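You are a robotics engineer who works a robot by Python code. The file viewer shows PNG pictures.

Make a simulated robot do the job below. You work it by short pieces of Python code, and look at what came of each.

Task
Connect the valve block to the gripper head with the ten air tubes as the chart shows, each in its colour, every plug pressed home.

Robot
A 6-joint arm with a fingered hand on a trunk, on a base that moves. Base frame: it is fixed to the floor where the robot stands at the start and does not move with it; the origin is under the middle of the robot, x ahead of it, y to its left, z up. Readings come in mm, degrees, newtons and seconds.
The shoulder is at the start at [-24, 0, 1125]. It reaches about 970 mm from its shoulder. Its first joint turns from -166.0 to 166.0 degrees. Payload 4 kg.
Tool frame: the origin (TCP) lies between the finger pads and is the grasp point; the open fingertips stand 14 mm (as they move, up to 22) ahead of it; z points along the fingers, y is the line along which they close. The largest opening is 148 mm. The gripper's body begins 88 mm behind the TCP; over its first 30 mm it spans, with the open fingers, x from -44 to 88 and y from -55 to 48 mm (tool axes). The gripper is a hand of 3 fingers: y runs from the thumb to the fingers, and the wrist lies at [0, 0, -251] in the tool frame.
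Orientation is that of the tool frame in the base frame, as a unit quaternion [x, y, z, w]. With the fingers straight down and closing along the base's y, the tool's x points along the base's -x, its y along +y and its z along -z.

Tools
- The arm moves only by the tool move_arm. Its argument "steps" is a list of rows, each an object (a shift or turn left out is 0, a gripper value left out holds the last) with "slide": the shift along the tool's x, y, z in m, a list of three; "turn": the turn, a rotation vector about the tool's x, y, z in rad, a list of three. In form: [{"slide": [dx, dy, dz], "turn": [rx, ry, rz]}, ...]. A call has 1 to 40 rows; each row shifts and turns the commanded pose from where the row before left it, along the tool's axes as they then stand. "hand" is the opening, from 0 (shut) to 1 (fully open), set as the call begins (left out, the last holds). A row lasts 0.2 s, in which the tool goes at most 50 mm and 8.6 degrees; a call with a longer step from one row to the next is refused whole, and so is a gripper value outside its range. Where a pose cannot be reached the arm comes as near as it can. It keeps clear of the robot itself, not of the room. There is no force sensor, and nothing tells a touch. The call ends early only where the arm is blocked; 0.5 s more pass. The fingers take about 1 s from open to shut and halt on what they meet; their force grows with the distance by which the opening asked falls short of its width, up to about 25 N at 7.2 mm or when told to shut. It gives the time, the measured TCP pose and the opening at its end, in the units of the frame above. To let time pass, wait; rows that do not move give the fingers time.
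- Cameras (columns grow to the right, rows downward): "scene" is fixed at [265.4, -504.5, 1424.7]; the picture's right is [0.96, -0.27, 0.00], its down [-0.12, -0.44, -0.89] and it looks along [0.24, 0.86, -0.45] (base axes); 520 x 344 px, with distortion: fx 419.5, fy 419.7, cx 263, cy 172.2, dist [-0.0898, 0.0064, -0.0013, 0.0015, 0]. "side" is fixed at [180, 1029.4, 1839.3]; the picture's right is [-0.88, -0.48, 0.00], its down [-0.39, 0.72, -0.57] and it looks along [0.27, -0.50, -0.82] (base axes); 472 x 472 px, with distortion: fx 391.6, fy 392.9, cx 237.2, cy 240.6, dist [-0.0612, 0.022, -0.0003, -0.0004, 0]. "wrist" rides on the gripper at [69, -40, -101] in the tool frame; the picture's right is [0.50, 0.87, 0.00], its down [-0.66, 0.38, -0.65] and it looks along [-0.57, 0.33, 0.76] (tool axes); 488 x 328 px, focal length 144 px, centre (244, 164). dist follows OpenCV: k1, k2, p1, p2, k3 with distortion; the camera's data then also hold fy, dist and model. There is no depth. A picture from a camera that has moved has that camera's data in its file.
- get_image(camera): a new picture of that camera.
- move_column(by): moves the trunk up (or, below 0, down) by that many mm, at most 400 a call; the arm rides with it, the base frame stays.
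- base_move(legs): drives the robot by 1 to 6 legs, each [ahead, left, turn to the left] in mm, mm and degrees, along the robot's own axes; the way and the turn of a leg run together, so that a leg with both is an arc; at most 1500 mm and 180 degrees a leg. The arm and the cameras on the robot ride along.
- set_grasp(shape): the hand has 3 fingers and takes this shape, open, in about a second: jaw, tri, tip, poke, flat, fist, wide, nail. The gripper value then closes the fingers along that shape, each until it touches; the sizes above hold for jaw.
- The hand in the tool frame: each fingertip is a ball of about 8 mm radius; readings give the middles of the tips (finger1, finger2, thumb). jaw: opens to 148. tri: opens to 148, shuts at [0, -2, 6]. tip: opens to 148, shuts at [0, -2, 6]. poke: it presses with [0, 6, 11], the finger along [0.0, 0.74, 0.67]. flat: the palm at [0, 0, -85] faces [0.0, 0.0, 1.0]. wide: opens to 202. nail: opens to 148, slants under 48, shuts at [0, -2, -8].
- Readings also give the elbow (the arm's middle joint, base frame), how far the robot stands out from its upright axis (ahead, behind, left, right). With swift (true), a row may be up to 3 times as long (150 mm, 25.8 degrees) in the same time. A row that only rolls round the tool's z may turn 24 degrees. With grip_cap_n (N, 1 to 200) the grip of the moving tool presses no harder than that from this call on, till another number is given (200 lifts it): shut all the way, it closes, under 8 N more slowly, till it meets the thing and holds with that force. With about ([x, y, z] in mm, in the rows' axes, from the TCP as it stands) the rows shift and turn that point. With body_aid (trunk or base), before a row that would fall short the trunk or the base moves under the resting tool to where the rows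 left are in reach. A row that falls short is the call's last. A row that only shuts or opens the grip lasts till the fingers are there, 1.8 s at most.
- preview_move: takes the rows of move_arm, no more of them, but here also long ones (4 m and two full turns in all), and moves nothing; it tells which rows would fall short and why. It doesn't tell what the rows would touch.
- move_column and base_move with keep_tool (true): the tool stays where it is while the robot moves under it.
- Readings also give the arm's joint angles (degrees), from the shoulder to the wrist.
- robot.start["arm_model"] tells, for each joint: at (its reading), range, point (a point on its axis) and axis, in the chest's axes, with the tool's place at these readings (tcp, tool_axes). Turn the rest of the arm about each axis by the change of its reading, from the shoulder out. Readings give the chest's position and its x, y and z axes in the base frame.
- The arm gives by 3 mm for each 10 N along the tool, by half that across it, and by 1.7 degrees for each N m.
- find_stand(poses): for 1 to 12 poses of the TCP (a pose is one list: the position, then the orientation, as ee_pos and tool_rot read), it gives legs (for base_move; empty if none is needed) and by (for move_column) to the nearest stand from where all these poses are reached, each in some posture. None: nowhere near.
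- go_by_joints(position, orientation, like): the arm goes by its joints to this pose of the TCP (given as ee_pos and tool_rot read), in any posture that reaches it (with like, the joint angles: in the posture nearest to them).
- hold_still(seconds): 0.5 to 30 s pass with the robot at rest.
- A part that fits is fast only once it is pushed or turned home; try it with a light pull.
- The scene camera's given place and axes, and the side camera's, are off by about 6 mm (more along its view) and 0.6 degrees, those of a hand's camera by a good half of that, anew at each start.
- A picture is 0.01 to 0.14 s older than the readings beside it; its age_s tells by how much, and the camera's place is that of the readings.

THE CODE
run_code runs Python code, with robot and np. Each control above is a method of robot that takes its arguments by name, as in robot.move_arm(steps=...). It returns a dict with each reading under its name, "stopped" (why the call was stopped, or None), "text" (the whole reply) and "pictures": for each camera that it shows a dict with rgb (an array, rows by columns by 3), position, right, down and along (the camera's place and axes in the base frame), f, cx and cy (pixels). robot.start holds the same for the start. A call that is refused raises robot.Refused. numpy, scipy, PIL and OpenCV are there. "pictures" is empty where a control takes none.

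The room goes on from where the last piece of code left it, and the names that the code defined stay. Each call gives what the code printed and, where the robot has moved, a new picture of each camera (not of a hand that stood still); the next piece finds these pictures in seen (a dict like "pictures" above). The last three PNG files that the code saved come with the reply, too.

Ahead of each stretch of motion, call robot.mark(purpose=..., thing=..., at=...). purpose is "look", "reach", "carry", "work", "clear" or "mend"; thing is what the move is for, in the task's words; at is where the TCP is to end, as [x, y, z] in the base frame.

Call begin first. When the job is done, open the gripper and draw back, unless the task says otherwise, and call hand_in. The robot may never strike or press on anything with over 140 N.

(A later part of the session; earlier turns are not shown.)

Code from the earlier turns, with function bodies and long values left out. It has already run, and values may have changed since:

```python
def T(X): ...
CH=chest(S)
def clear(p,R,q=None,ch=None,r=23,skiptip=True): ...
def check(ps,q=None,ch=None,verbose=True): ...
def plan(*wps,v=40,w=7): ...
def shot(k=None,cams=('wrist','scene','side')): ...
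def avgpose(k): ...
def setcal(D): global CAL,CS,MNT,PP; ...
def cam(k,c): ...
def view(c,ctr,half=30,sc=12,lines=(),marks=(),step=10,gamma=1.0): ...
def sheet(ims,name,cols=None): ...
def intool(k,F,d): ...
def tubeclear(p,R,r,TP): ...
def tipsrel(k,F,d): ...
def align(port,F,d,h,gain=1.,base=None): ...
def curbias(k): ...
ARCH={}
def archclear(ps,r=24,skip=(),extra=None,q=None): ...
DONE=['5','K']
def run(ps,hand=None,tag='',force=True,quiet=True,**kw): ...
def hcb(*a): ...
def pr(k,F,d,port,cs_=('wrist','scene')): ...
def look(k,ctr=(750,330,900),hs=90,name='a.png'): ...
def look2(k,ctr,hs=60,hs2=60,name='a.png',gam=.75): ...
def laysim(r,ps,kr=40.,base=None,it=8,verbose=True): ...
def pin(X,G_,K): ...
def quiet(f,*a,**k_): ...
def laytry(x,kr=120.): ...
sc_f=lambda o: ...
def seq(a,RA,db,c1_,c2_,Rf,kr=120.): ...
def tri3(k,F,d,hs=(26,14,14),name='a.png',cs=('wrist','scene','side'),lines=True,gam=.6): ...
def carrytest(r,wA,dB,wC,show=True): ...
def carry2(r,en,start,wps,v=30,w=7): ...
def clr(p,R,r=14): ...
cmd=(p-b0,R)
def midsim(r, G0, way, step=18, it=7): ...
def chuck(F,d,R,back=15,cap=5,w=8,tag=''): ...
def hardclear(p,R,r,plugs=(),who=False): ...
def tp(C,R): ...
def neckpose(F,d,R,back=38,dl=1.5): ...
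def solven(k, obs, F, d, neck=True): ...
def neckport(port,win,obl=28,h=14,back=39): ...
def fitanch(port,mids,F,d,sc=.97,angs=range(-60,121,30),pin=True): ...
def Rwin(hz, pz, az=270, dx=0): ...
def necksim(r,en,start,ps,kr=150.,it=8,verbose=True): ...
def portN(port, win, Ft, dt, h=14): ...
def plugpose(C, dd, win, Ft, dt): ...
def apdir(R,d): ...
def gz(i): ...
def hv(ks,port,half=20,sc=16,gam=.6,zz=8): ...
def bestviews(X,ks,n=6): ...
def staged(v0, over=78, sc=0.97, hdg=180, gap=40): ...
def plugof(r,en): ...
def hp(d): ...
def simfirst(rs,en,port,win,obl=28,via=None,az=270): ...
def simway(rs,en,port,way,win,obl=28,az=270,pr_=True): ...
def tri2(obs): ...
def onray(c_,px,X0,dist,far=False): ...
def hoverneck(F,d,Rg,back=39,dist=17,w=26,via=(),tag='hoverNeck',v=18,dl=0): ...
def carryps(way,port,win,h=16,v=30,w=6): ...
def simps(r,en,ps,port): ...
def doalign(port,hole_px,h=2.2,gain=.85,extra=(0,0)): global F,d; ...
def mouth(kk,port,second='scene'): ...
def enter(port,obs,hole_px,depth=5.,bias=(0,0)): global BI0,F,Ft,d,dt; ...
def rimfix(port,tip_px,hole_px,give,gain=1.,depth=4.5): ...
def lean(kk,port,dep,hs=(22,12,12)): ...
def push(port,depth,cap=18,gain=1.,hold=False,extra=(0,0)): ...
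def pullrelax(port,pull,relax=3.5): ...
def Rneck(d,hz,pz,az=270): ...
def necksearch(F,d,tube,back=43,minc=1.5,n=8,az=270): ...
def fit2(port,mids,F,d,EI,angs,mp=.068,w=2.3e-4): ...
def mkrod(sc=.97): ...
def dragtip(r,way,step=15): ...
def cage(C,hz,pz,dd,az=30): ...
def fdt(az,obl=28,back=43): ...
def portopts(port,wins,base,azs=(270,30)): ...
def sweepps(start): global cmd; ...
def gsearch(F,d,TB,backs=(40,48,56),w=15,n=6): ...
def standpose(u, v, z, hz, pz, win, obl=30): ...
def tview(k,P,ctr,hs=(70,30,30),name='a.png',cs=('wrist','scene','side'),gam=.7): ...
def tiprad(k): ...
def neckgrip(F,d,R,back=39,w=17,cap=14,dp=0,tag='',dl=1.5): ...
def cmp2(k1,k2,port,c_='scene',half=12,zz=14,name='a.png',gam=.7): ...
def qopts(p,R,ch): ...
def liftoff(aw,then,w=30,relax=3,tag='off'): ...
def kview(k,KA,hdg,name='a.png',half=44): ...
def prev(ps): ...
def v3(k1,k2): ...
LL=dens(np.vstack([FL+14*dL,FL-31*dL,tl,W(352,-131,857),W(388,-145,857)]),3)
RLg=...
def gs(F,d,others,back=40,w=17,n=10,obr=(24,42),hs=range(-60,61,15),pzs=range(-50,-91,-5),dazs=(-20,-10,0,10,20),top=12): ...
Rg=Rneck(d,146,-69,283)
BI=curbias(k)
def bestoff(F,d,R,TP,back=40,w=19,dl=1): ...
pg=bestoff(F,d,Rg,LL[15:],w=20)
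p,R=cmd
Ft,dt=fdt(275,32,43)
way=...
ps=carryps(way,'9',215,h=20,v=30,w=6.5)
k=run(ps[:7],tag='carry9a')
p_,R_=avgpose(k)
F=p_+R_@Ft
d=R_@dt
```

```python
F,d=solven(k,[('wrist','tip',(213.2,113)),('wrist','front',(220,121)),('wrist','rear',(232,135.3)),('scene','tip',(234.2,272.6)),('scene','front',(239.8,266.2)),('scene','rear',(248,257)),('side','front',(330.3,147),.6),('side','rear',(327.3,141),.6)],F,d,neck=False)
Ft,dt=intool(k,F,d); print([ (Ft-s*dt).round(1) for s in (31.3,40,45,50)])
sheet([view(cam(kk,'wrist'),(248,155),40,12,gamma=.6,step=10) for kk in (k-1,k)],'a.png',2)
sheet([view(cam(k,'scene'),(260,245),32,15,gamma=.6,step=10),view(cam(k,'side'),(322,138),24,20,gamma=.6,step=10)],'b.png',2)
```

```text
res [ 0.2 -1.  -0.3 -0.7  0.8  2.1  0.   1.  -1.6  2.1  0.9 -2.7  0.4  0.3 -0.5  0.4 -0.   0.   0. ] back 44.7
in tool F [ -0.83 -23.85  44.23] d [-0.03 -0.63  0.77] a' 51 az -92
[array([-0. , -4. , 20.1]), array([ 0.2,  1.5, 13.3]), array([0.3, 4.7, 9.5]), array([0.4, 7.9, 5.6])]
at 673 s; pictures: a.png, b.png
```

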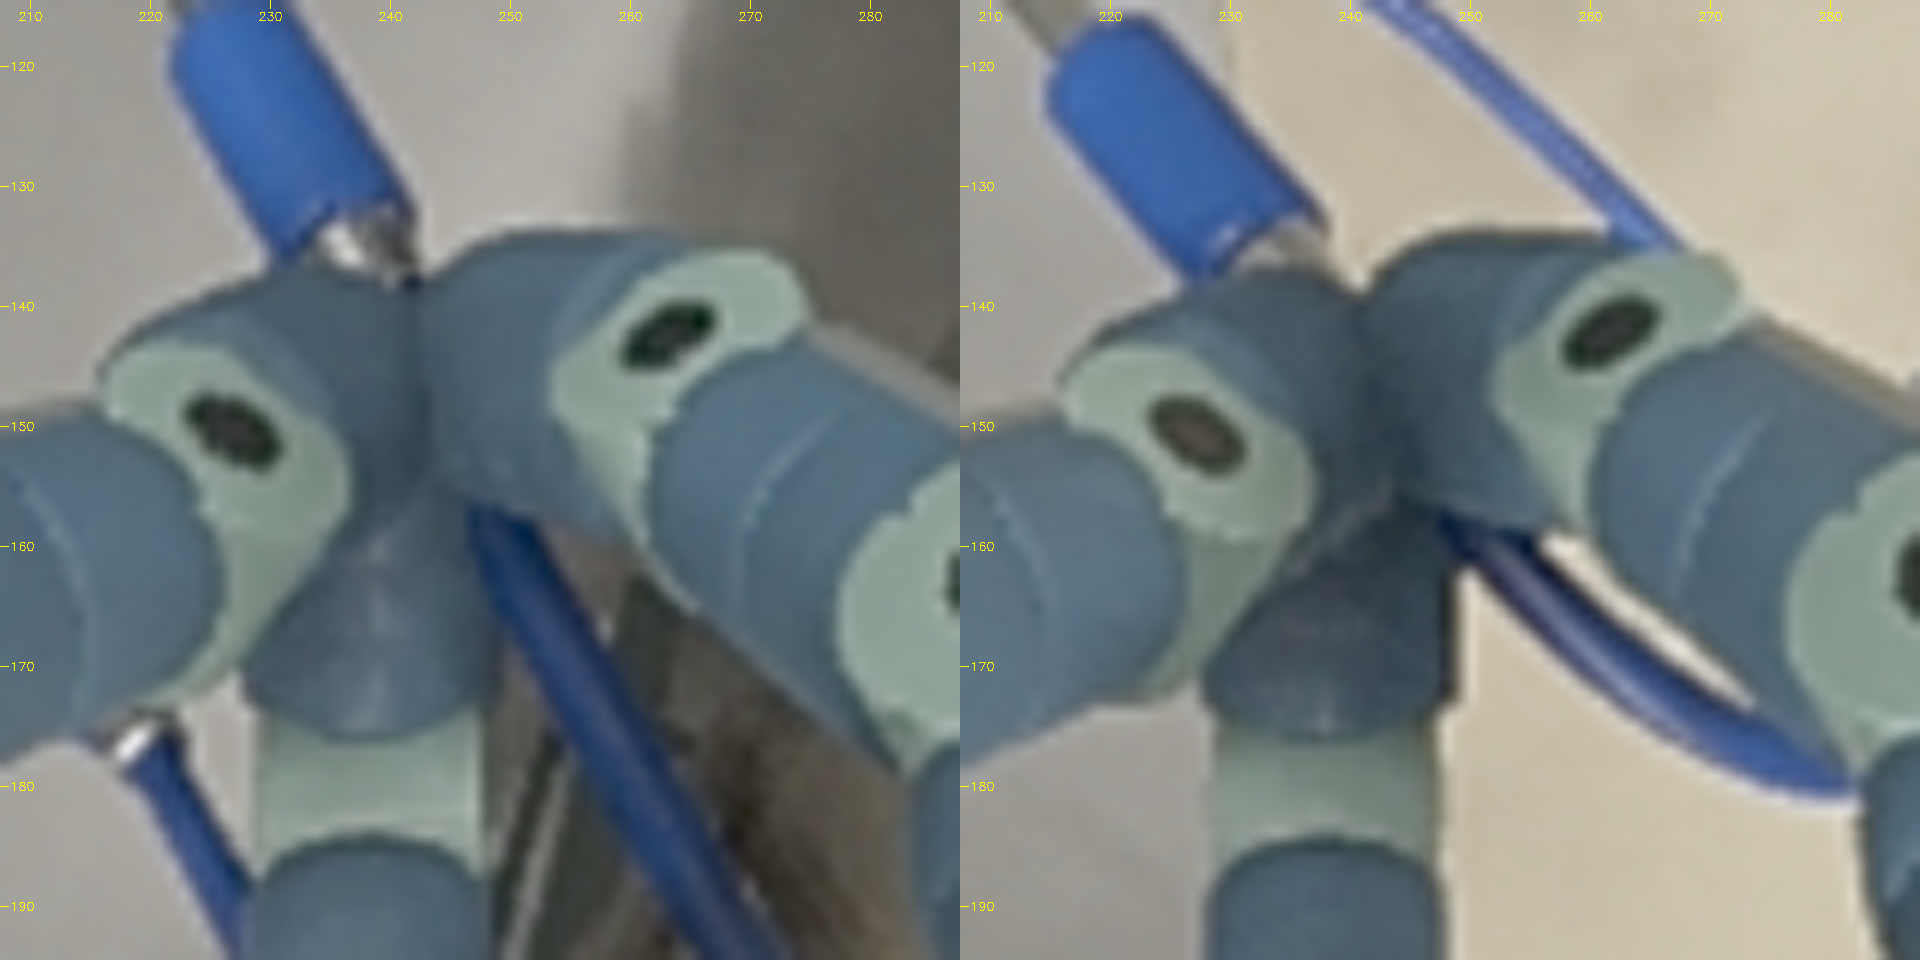

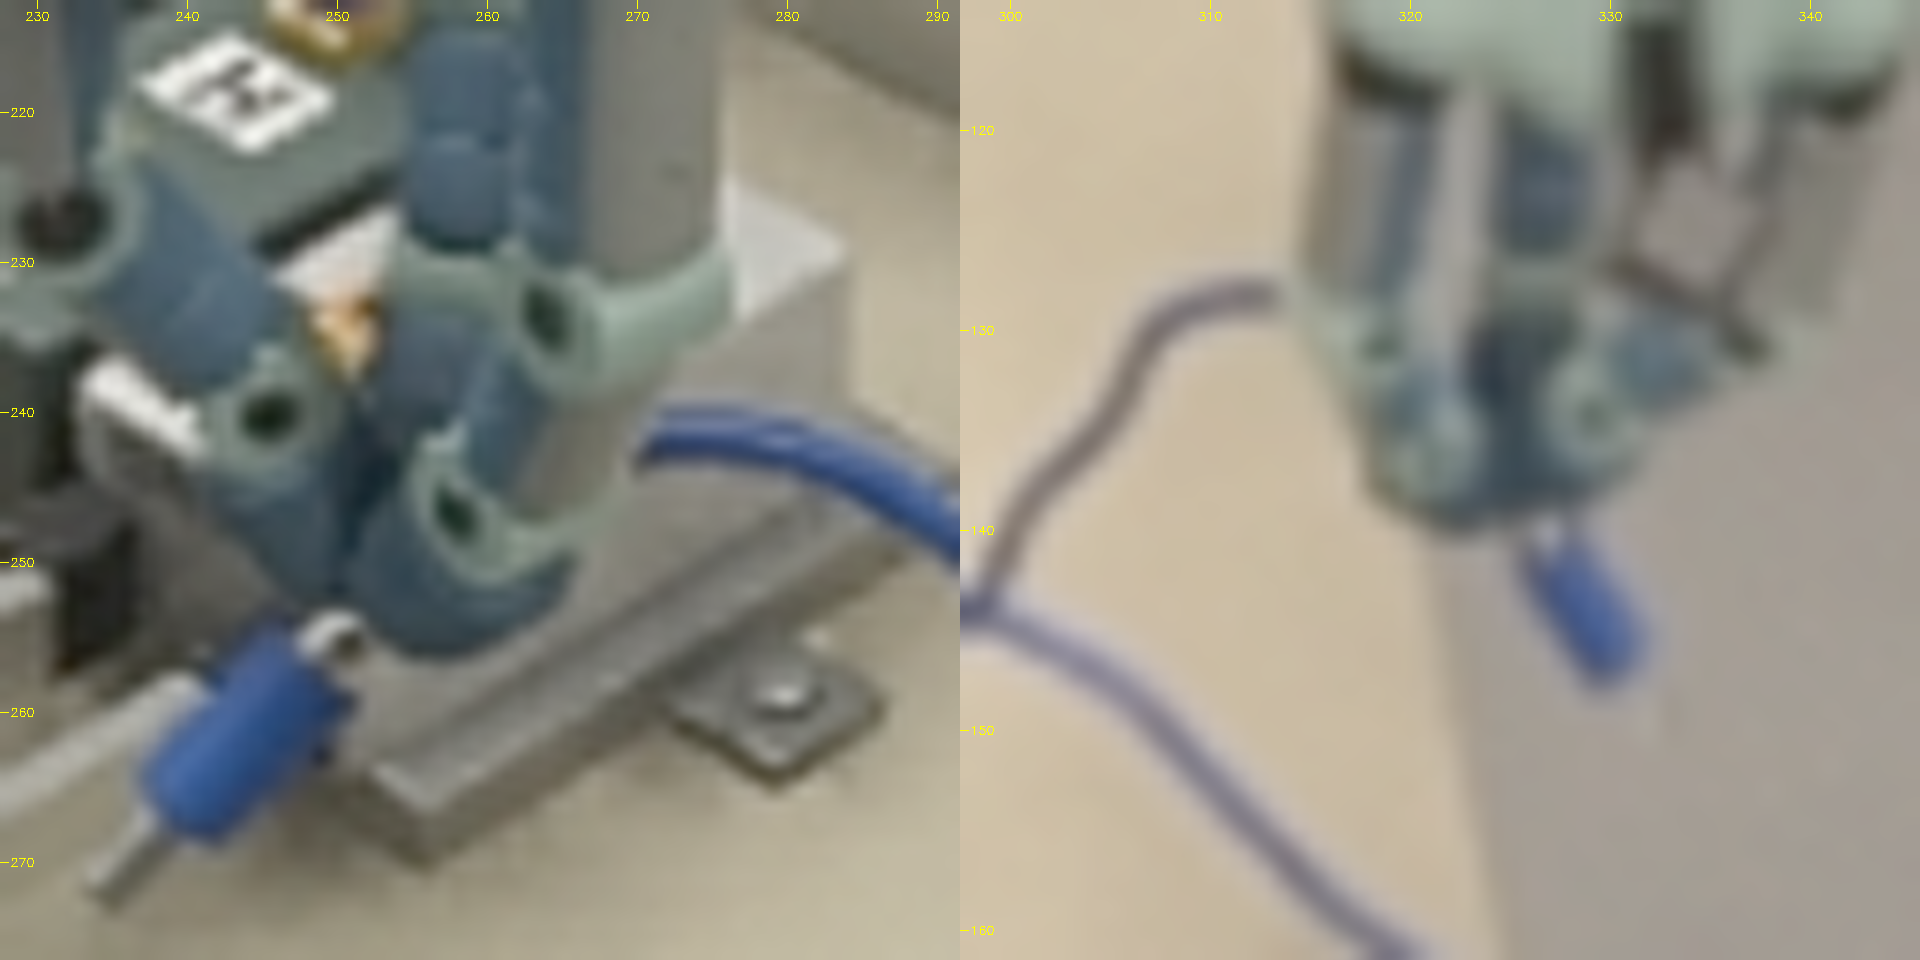

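```python
for win in (205,215,225,235,245):
    p,R=portN('9',win,Ft,dt,h=-14); print(win,qopts(p,R,CH),hardclear(p,R,9,DONE,True),hardclear(p,R,23,DONE,True),{n:int(tubeclear(p,R,8,v)) for n,v in ARCH.items() if tubeclear(p,R,8,v)<15},'%d %s'%clear(p,R))
way=[(400,-190,1045,140,-68,305),(485,-255,1150,90,-86,268),(610,-175,1135,0,-90,240),(676,-50,1050,0,-90,226)]
ps=carryps(way,'9',222,h=20,v=28,w=6.5); check(ps); prev(ps); print(archclear(ps,9)); print([round(clear(p_+BI,R_,r=9)[0]) for p_,R_ in ps]); print([T(p_+BI).round().astype(int).tolist() for p_,R_ in ps])
```

```text
205 [[3, 65, 25, -19, 117, 151]] (30.4, 'plug7', 'f1.4') (24.6, '9', 'f2.0') {'7E': 1} 38 valve:fing
215 [[0, 58, 39, -23, 107, 146]] (29.6, 'plug7', 'f2.5') (24.2, '9', 'f2.0') {'7E': 0} 38 valve:fing
225 [[-1, 53, 50, -27, 99, 141]] (24.4, 'plug7', 'f2.6') (22.3, 'plug7', 'f2.4') {'7E': -1} 38 valve:fing
235 [[-3, 48, 59, -30, 92, 137]] (18.5, 'plug7', 'f2.7') (15.5, 'plug7', 'f2.6') {'7E': -2} 38 valve:fing
245 [[-5, 44, 68, -34, 84, 133]] (12.5, 'plug7', 'f2.8') (8.0, 'plug7', 'f2.6') {'5K': 12, '7E': -4} 38 valve:fing
rows 27 ik True margin 9 maxdq 11 min|j5| 39 clear 76 valve:fing q [ -1.  51.  48. -26. 104. 142.]
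preview: every row is in reach | fingertips at the last pose, as now bent (base frame): [[609.0, 328.0, 1030.0], [596.0, 334.0, 1028.0], [605.0, 337.0, 1025.0]]
[169, 165, 160, 154, 146, 141, 142, 148, 157, 166, 174, 175, 173, 158, 142, 129, 119, 108, 96, 85, 70, 53, 36, 23, 14, 7, 3]
[161, 179, 197, 210, 222, 238, 256, 274, 291, 305, 313, 310, 298, 271, 246, 223, 203, 185, 168, 152, 137, 124, 110, 97, 84, 77, 74]
[[372, -164, 1026], [381, -171, 1043], [390, -179, 1061], [400, -187, 1078], [411, -196, 1097], [421, -205, 1117], [431, -216, 1137], [441, -226, 1157], [452, -236, 1176], [465, -244, 1191], [481, -249, 1199], [502, -245, 1199], [528, -234, 1198], [551, -220, 1195], [574, -203, 1192], [595, -186, 1189], [615, -167, 1184], [631, -146, 1176], [645, -124, 1165], [657, -103, 1151], [667, -82, 1135], [676, -62, 1118], [683, -43, 1099], [688, -26, 1078], [692, -12, 1054], [693, -5, 1039], [693, -2, 1033]]
at 673 s; pictures: scene, wrist, side
```

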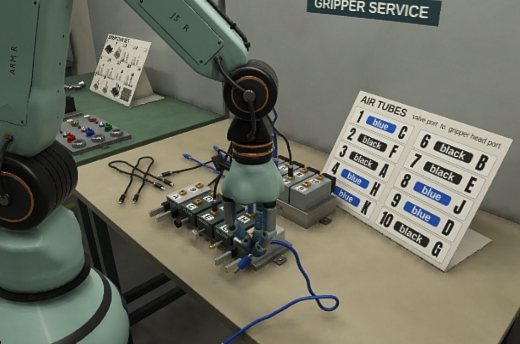

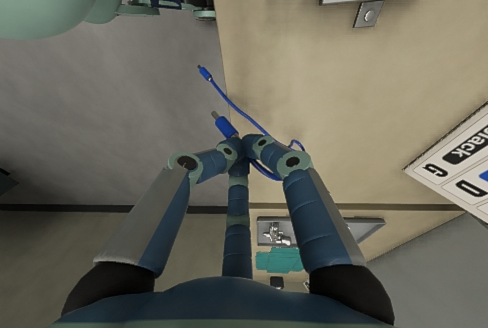

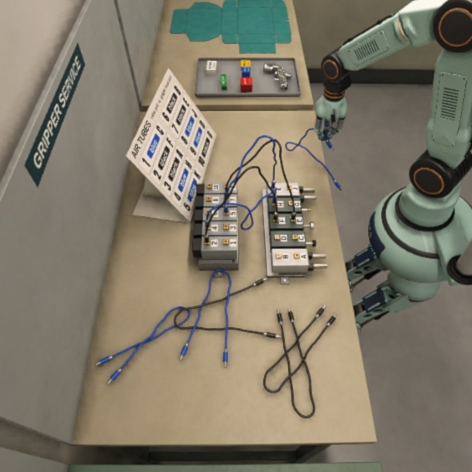

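```python
k=run(ps[:19],tag='carry9b'); print(tiprad(k))
p_,R_=avgpose(k); F=p_+R_@Ft; d=R_@dt
tri3(k,F,d,hs=(32,24,16))
```

```text
t=677.0 stop: None TCP(uvz) [ 644.43 -123.24 1162.7 ] err(uvz) [ 6.27 -0.09 -6.12] rot [-0.14 -0.44 -0.04] w 0.0 [[7.0, 4.2, 8.6], [-7.0, 3.4, 7.4], [0.3, -1.6, 6.6]] q [  9.  33.  61. -34.  98. 120.]
(np.float64(6.094233848722536), [np.float64(14.1), np.float64(8.9), np.float64(9.1)], array([0.1, 2. , 7.5]))
wrist {'tip': (213.3, 112.5), 'front': (219.8, 120.6), 'rear': (232.4, 136.3), 'end': (236.4, 141.3)}
scene {'tip': (341.8, 144.5), 'front': (342.3, 138.0), 'rear': (343.2, 126.3), 'end': (343.5, 122.9)}
side {'tip': (241.0, 119.2), 'front': (241.1, 115.3), 'rear': (241.2, 108.4), 'end': (241.2, 106.3)}
at 677 s; pictures: scene, wrist, side, a.png
```

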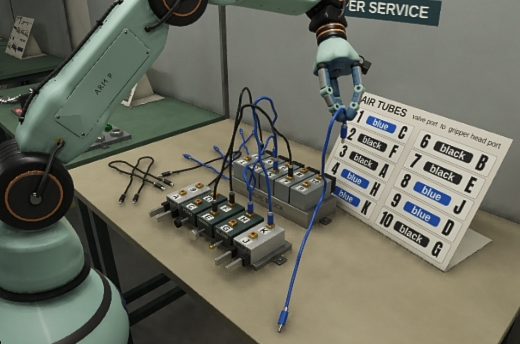

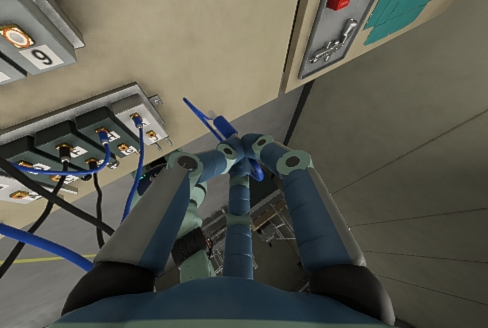

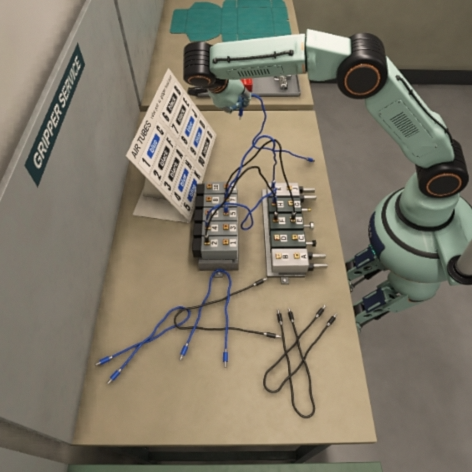

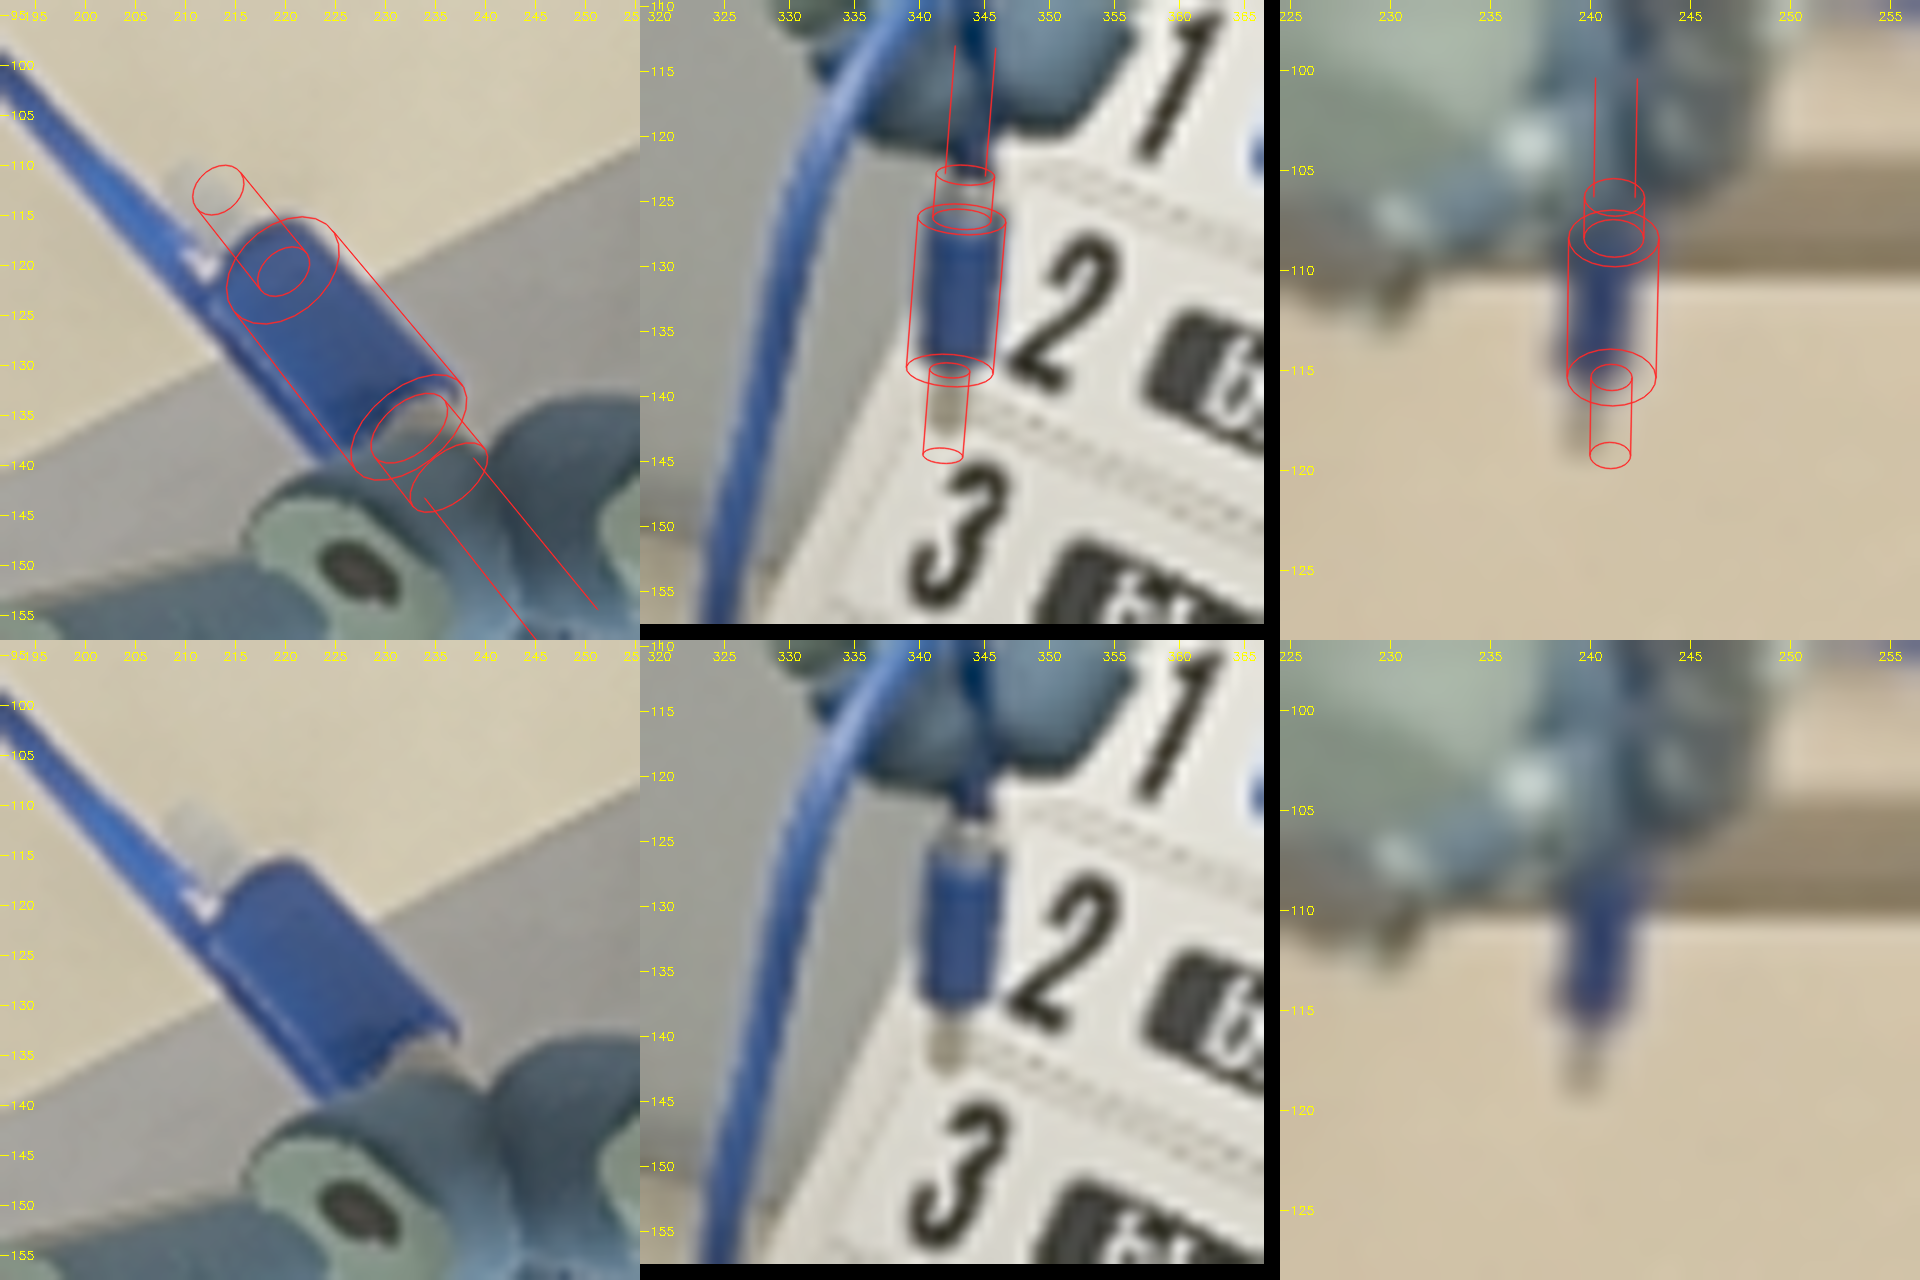

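```python
F,d=solven(k,[('wrist','tip',(211,112.5)),('wrist','front',(218.5,120.5)),('wrist','rear',(231.5,135.7)),('scene','tip',(342.2,143.4)),('scene','front',(342.8,137.3)),('scene','rear',(343.6,126.3)),('side','tip',(239.6,119),.6),('side','front',(240,115.3),.6)],F,d,neck=False)
Ft,dt=intool(k,F,d); print([ (Ft-s*dt).round(1) for s in (31.3,40,45,50)])
ps=carryps([(676,-50,1050,0,-90,228)],'9',226,h=14,v=26,w=6.5); ok=check(ps); print(archclear(ps,9))
k=run(ps,tag='to9',grip_cap_n=8); print(tiprad(k))
p_,R_=avgpose(k); F=p_+R_@Ft; d=R_@dt
tri3(k,F,d,hs=(22,14,12)); pr(k,F,d,'9',('wrist','scene','side'))
```

```text
res [ 0.8 -1.7 -0.  -1.1  1.1  0.3 -1.5  0.7 -1.4 -0.3 -0.3 -1.7  0.8  0.9  0.5  0.4 -0.   0.   0. ] back 44.2
in tool F [  0.11 -25.49  42.23] d [-0.03 -0.67  0.74] a' 48 az -92
[array([ 1. , -4.6, 19. ]), array([ 1.2,  1.3, 12.5]), array([1.4, 4.6, 8.8]), array([1.5, 7.9, 5.1])]
rows 10 ik True margin 10 maxdq 3 min|j5| 99 clear 67 valve:fing q [ -2.  51.  50. -29. 103. 140.]
[90, 80, 66, 52, 38, 26, 15, 9, 2, 0]
t=679.9 stop: None TCP(uvz) [ 692.4    -0.17 1024.6 ] err(uvz) [ 7.11 -0.81 -5.56] rot [ 0.05 -0.22 -0.22] w 0.0 [[7.0, 4.2, 8.6], [-7.0, 3.4, 7.4], [0.3, -1.6, 6.6]] q [ -2.  52.  48. -29. 103. 140.]
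(np.float64(6.09423384872252), [np.float64(14.1), np.float64(8.9), np.float64(9.1)], array([0.1, 2. , 7.5]))
wrist {'tip': (211.4, 111.6), 'front': (218.5, 119.9), 'rear': (232.1, 135.8), 'end': (236.3, 140.8)}
scene {'tip': (306.4, 177.8), 'front': (306.7, 172.6), 'rear': (307.1, 163.3), 'end': (307.2, 160.6)}
side {'tip': (225.6, 182.4), 'front': (225.5, 179.2), 'rear': (225.4, 173.5), 'end': (225.3, 171.8)}
wrist {'tip': (211.4, 111.6), 'front': (218.5, 119.9), 'rear': (232.1, 135.8), 'end': (236.3, 140.8)} hole [205.3 104.5]
scene {'tip': (306.4, 177.8), 'front': (306.7, 172.6), 'rear': (307.1, 163.3), 'end': (307.2, 160.6)} hole [306.3 182.4]
side {'tip': (225.6, 182.4), 'front': (225.5, 179.2), 'rear': (225.4, 173.5), 'end': (225.3, 171.8)} hole [225.6 185.2]
at 680 s; pictures: scene, wrist, side, a.png
```

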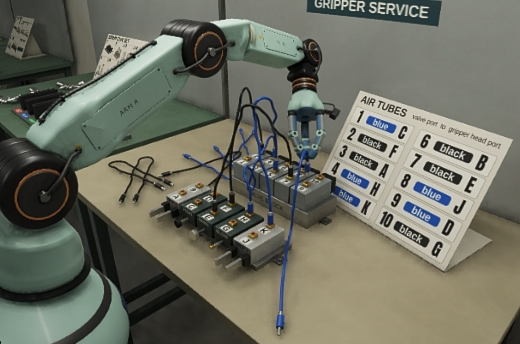

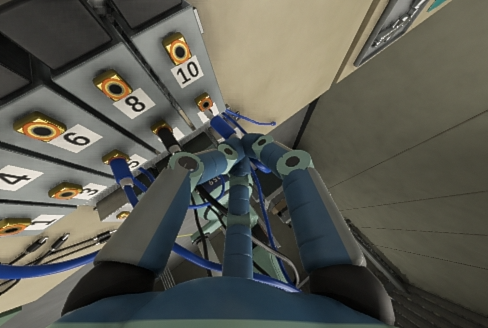

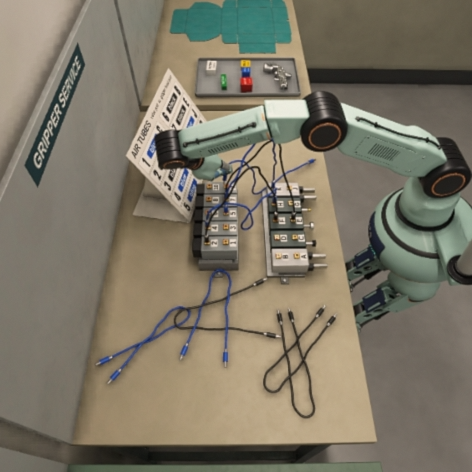

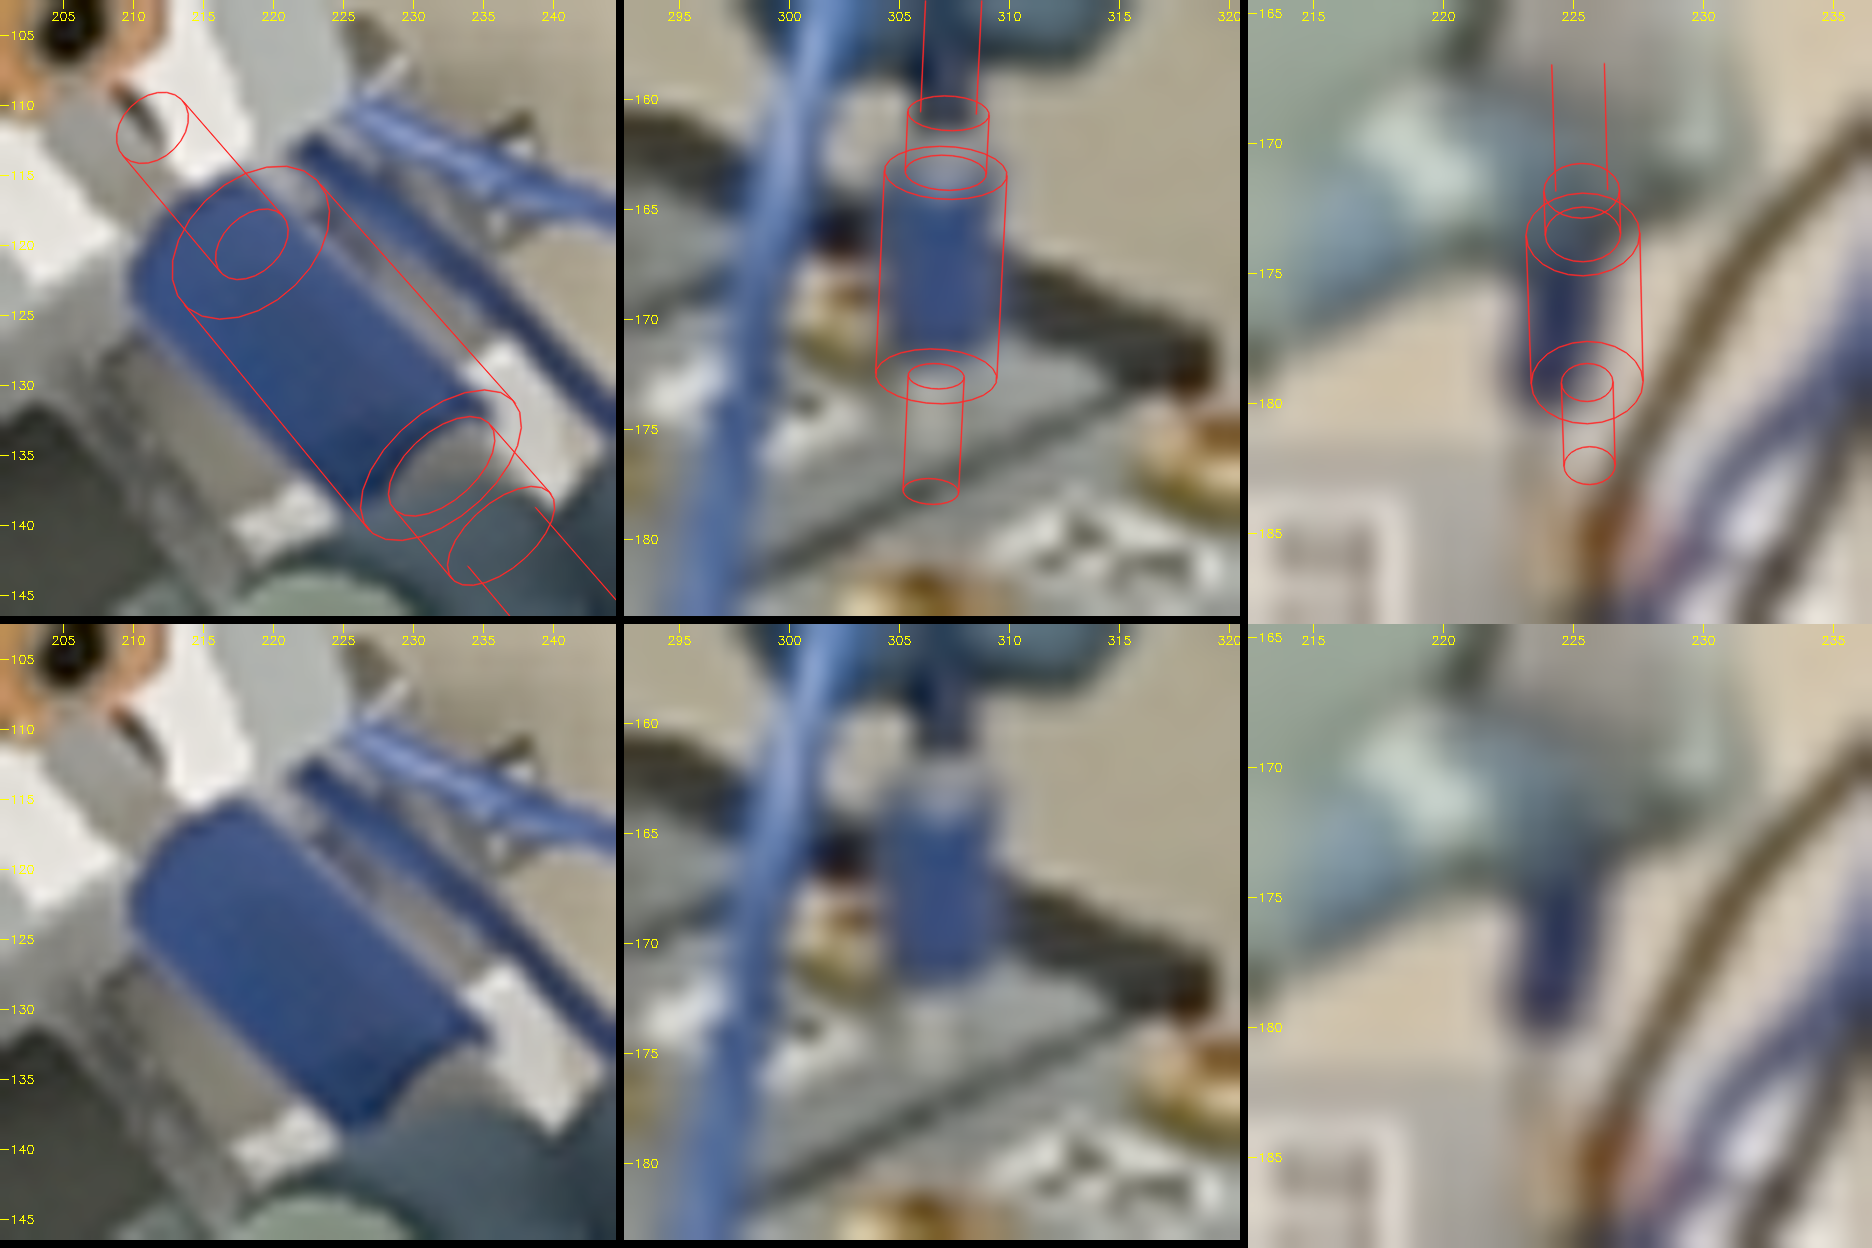

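```python
F,d=solven(k,[('wrist','tip',(206.5,111.5)),('wrist','front',(215.3,120)),('wrist','rear',(230.5,134.5)),('scene','tip',(306,176.8),.5),('scene','front',(306.4,171.5)),('scene','rear',(306.8,163.4)),('side','tip',(223.3,182.7),.6),('side','front',(223.8,179.5),.5),('side','rear',(224.7,174),.6)],F,d,neck=False)
Ft,dt=intool(k,F,d); print((T(F+14*d)-T(PP['9'])).round(1),T(d).round(2),[ (Ft-s*dt).round(1) for s in (31.3,40,45,50)])
for g_ in (.5,.75,1.): print(g_,qopts(*align('9',F,d,2.2,g_),CH))
```

```text
res [-0.1 -0.4 -0.8 -0.8  0.5  1.6  0.2 -0.2  0.3  0.9  1.5 -1.   1.7  1.3  1.4  1.   0.2 -0.4 -0.   0.   0. ] back 44.2
in tool F [  0.01 -28.84  39.37] d [-0.05 -0.74  0.67] a' 42 az -94
[ 3.6  4.3 12.5] [ 0.07  0.09 -0.99] [array([ 1.6, -5.6, 18.5]), array([ 2. ,  0.9, 12.7]), array([2.3, 4.6, 9.4]), array([2.6, 8.4, 6.1])]
0.5 [[-3, 53, 49, -31, 104, 141]]
0.75 [[-3, 54, 47, -32, 106, 141]]
1.0 [[-4, 56, 45, -33, 108, 141]]
at 680 s; pictures: none, as the robot has not moved
```

```python
k=doalign('9',(205.3,104.6),h=2.5,gain=.8)
```

```text
hole [-0.1  0.   0. ]
t=681.4 stop: None TCP(uvz) [ 691.43    0.15 1015.8 ] err(uvz) [ 6.29 -1.24 -4.01] rot [-0.09  0.27 -0.12] w 0.0 [[7.0, 4.2, 8.6], [-7.0, 3.4, 7.4], [0.3, -1.6, 6.6]] q [ -3.  57.  43. -32. 108. 140.]
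tip [-0.5  0.3  3.9] [ 0.    0.02 -1.  ]
wrist {'tip': (206.5, 111.3), 'front': (214.9, 119.6), 'rear': (230.8, 135.3), 'end': (235.6, 140.1)} hole [204.3 108.5]
scene {'tip': (306.1, 181.0), 'front': (306.4, 175.8), 'rear': (307.0, 166.7), 'end': (307.1, 164.0)} hole [306.3 182.4]
at 682 s; pictures: scene, wrist, side, a.png
```

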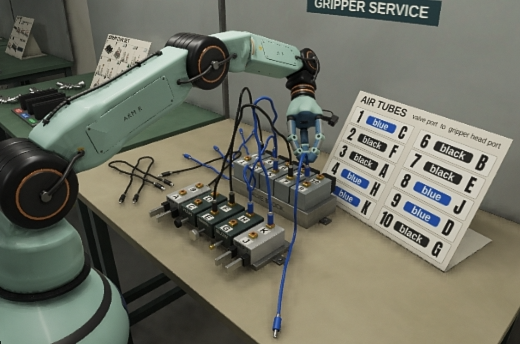

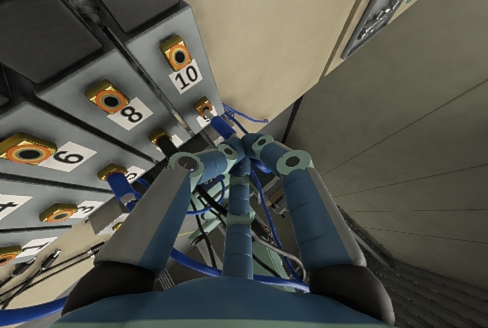

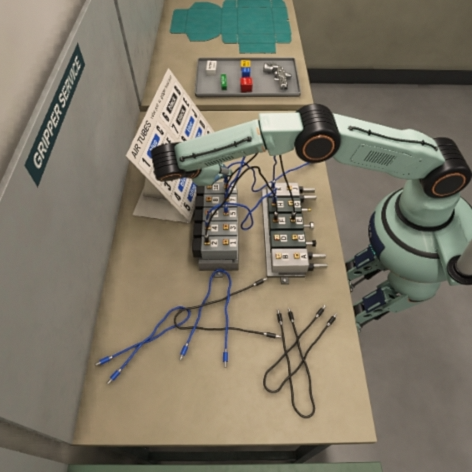

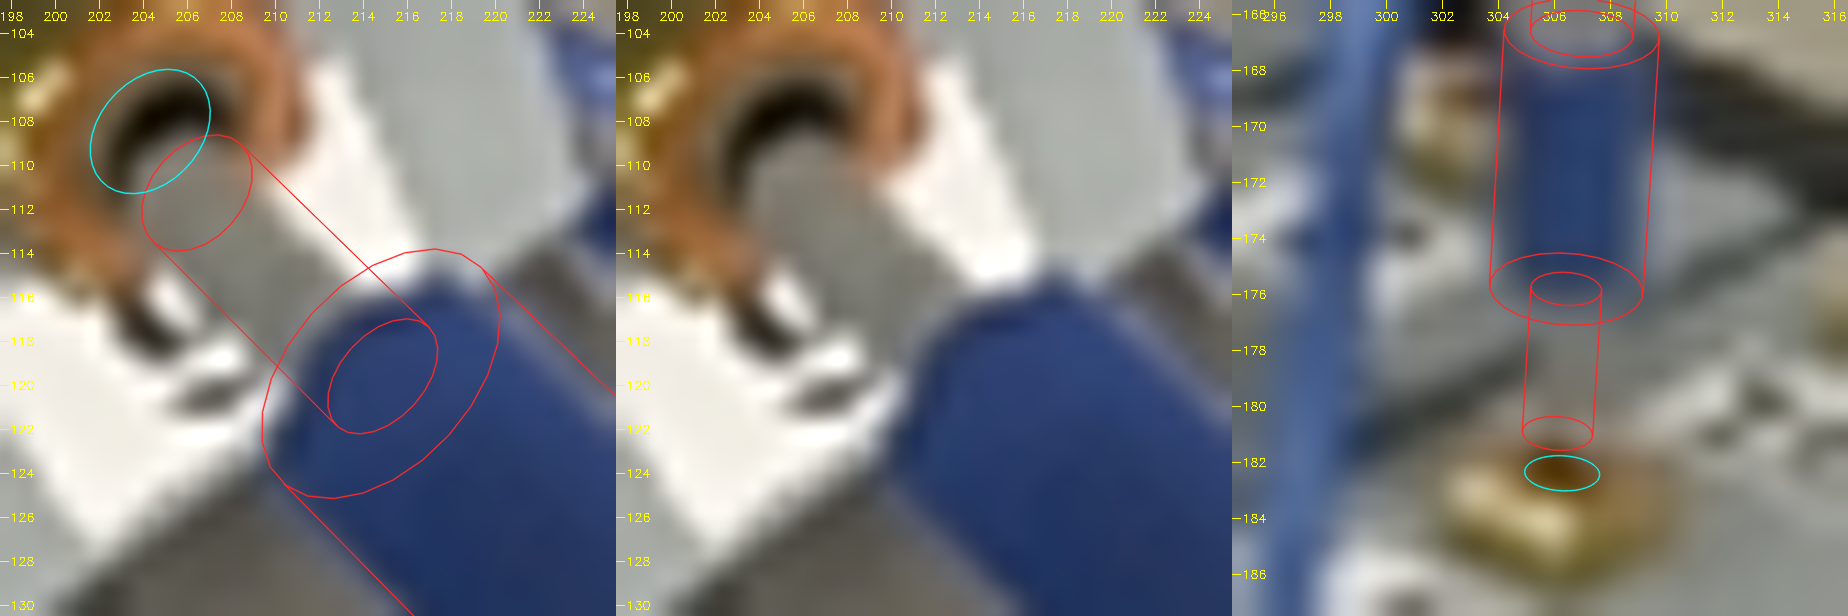

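```python
k=enter('9',[('wrist','tip',(206.1,111.2)),('wrist','front',(215,120)),('scene','front',(306.3,175.6)),('scene','rear',(306.8,166.8))],(204.7,108.6),depth=5.5); cmp2(k-1,k,'9',half=14,zz=18,name='b.png')
```

```text
res [ 0.5  0.2 -0.8 -0.3  0.1  0.4 -0.4 -0.8 -0.3  1.3  0. ] back 44.2
in tool F [ -0.2  -29.01  39.1 ] d [-0.03 -0.74  0.67] a' 42 az -93
hole [-0.4 -0.3  0. ] shift [ 0.  -0.7  0. ] h 4.0 [ 0.01 -0.   -1.  ]
t=684.2 stop: None TCP(uvz) [ 692.02    1.42 1007.7 ] err(uvz) [ 6.85  0.68 -2.65] rot [ 0.    0.39 -0.06] w 0.0 [[6.3, 5.2, 7.6], [-6.6, 3.7, 8.8], [0.3, -0.8, 6.3]] q [ -3.  57.  44. -32. 107. 140.]
give [-0.1  0.6  1.8]
{0: [306.3, 182.4], 10: [306.5, 178.7], 14: [306.5, 177.2], 24.3: [306.7, 173.3], 34.3: [306.9, 169.6], 38.3: [307.0, 168.0]}
at 684 s; pictures: scene, wrist, side, a.png, b.png
```

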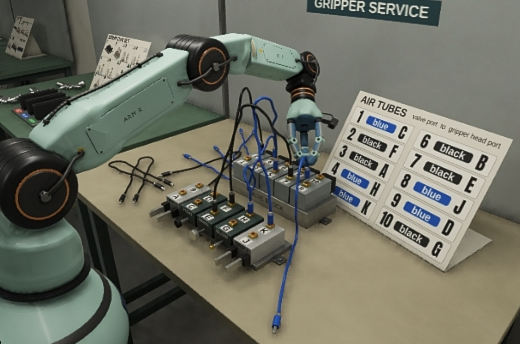

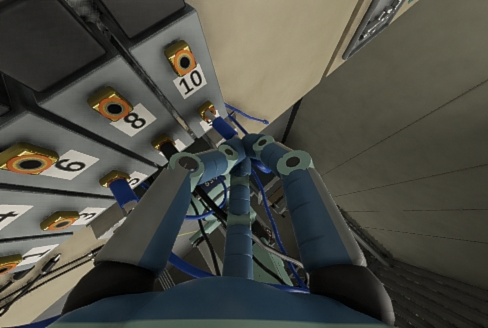

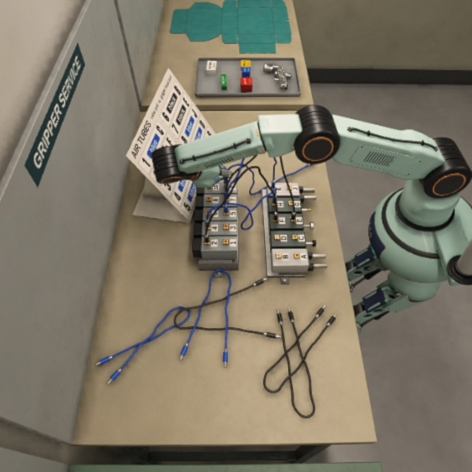

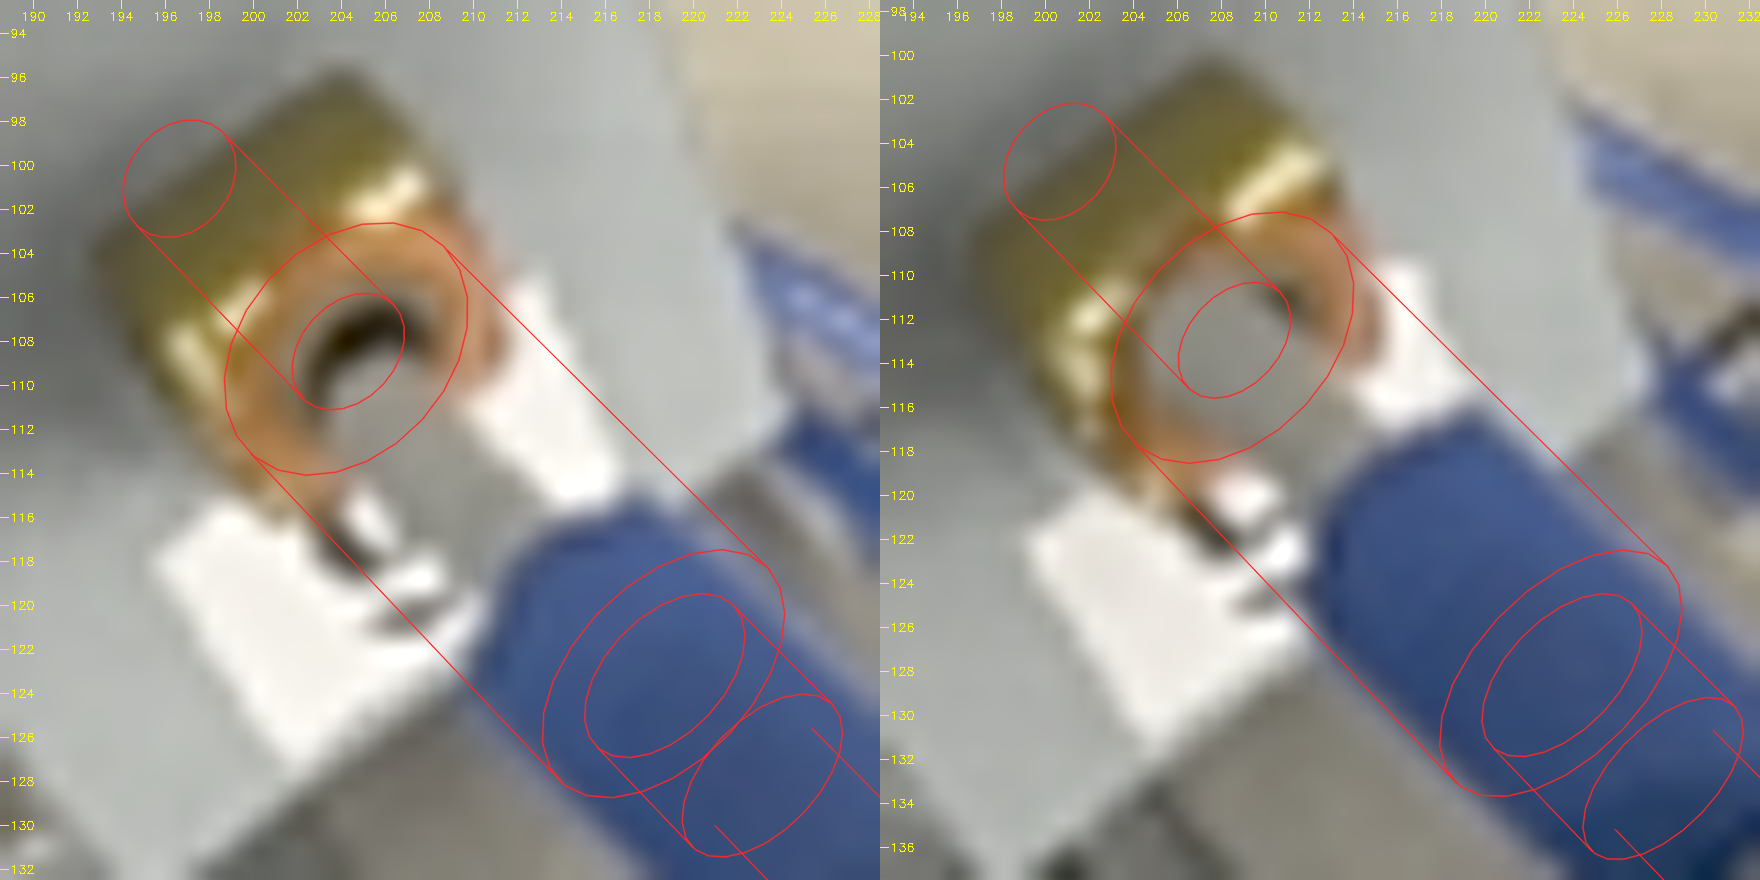

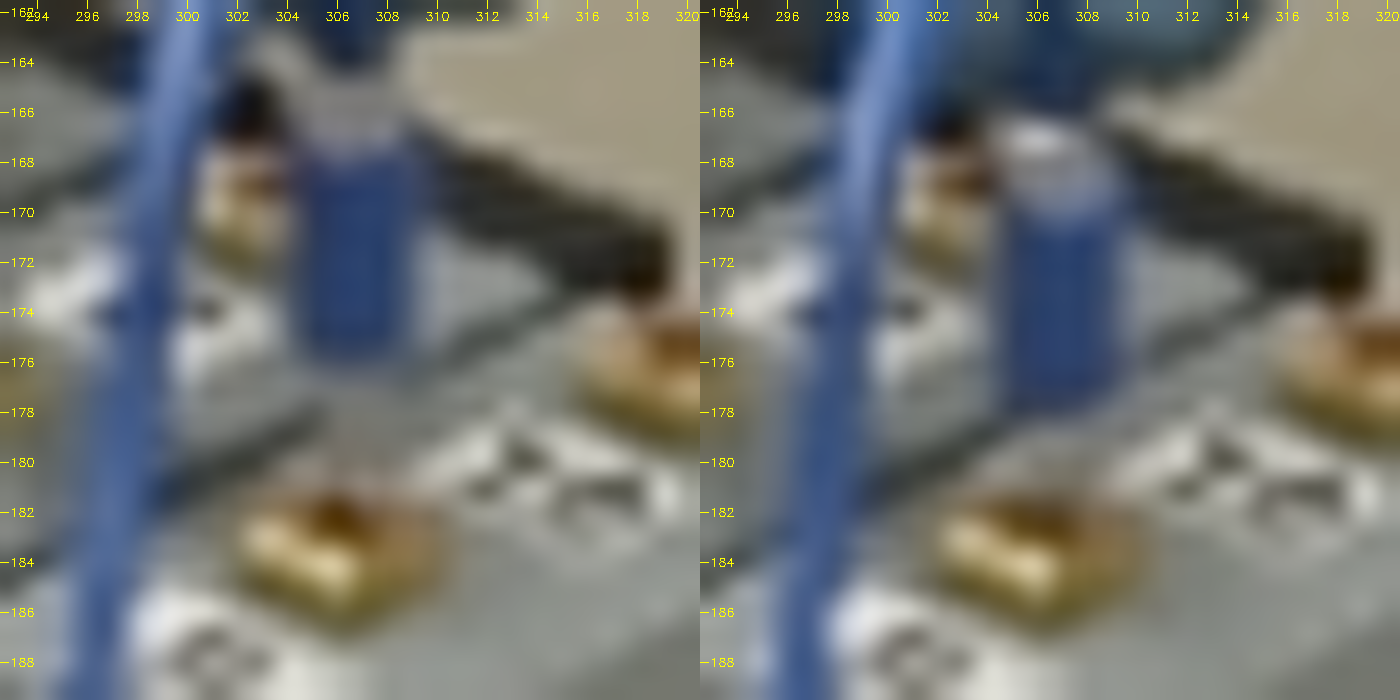

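```python
k=rimfix('9',(207.0,112.9),(209.3,113.3),2.6,gain=1.15,depth=6.); cmp2(k-1,k,'9',half=14,zz=18,name='b.png')
```

```text
shift [-2.7 -2.2  0. ]
t=685.8 stop: None TCP(uvz) [ 689.53   -1.2  1006.5 ] err(uvz) [ 7.1   0.31 -1.75] rot [ 0.    0.39 -0.06] w 0.0 [[6.3, 5.2, 7.6], [-6.4, 4.3, 8.7], [0.1, 0.9, 6.4]] q [ -3.  57.  45. -32. 106. 141.]
give [0.3 1.2 2.5] [[6.3, 5.2, 7.6], [-6.4, 4.3, 8.7], [0.1, 0.9, 6.4]]
{0: [306.3, 182.4], 10: [306.5, 178.7], 14: [306.5, 177.2], 24.3: [306.7, 173.3], 34.3: [306.9, 169.6], 38.3: [307.0, 168.0]}
at 686 s; pictures: scene, wrist, side, a.png, b.png
```

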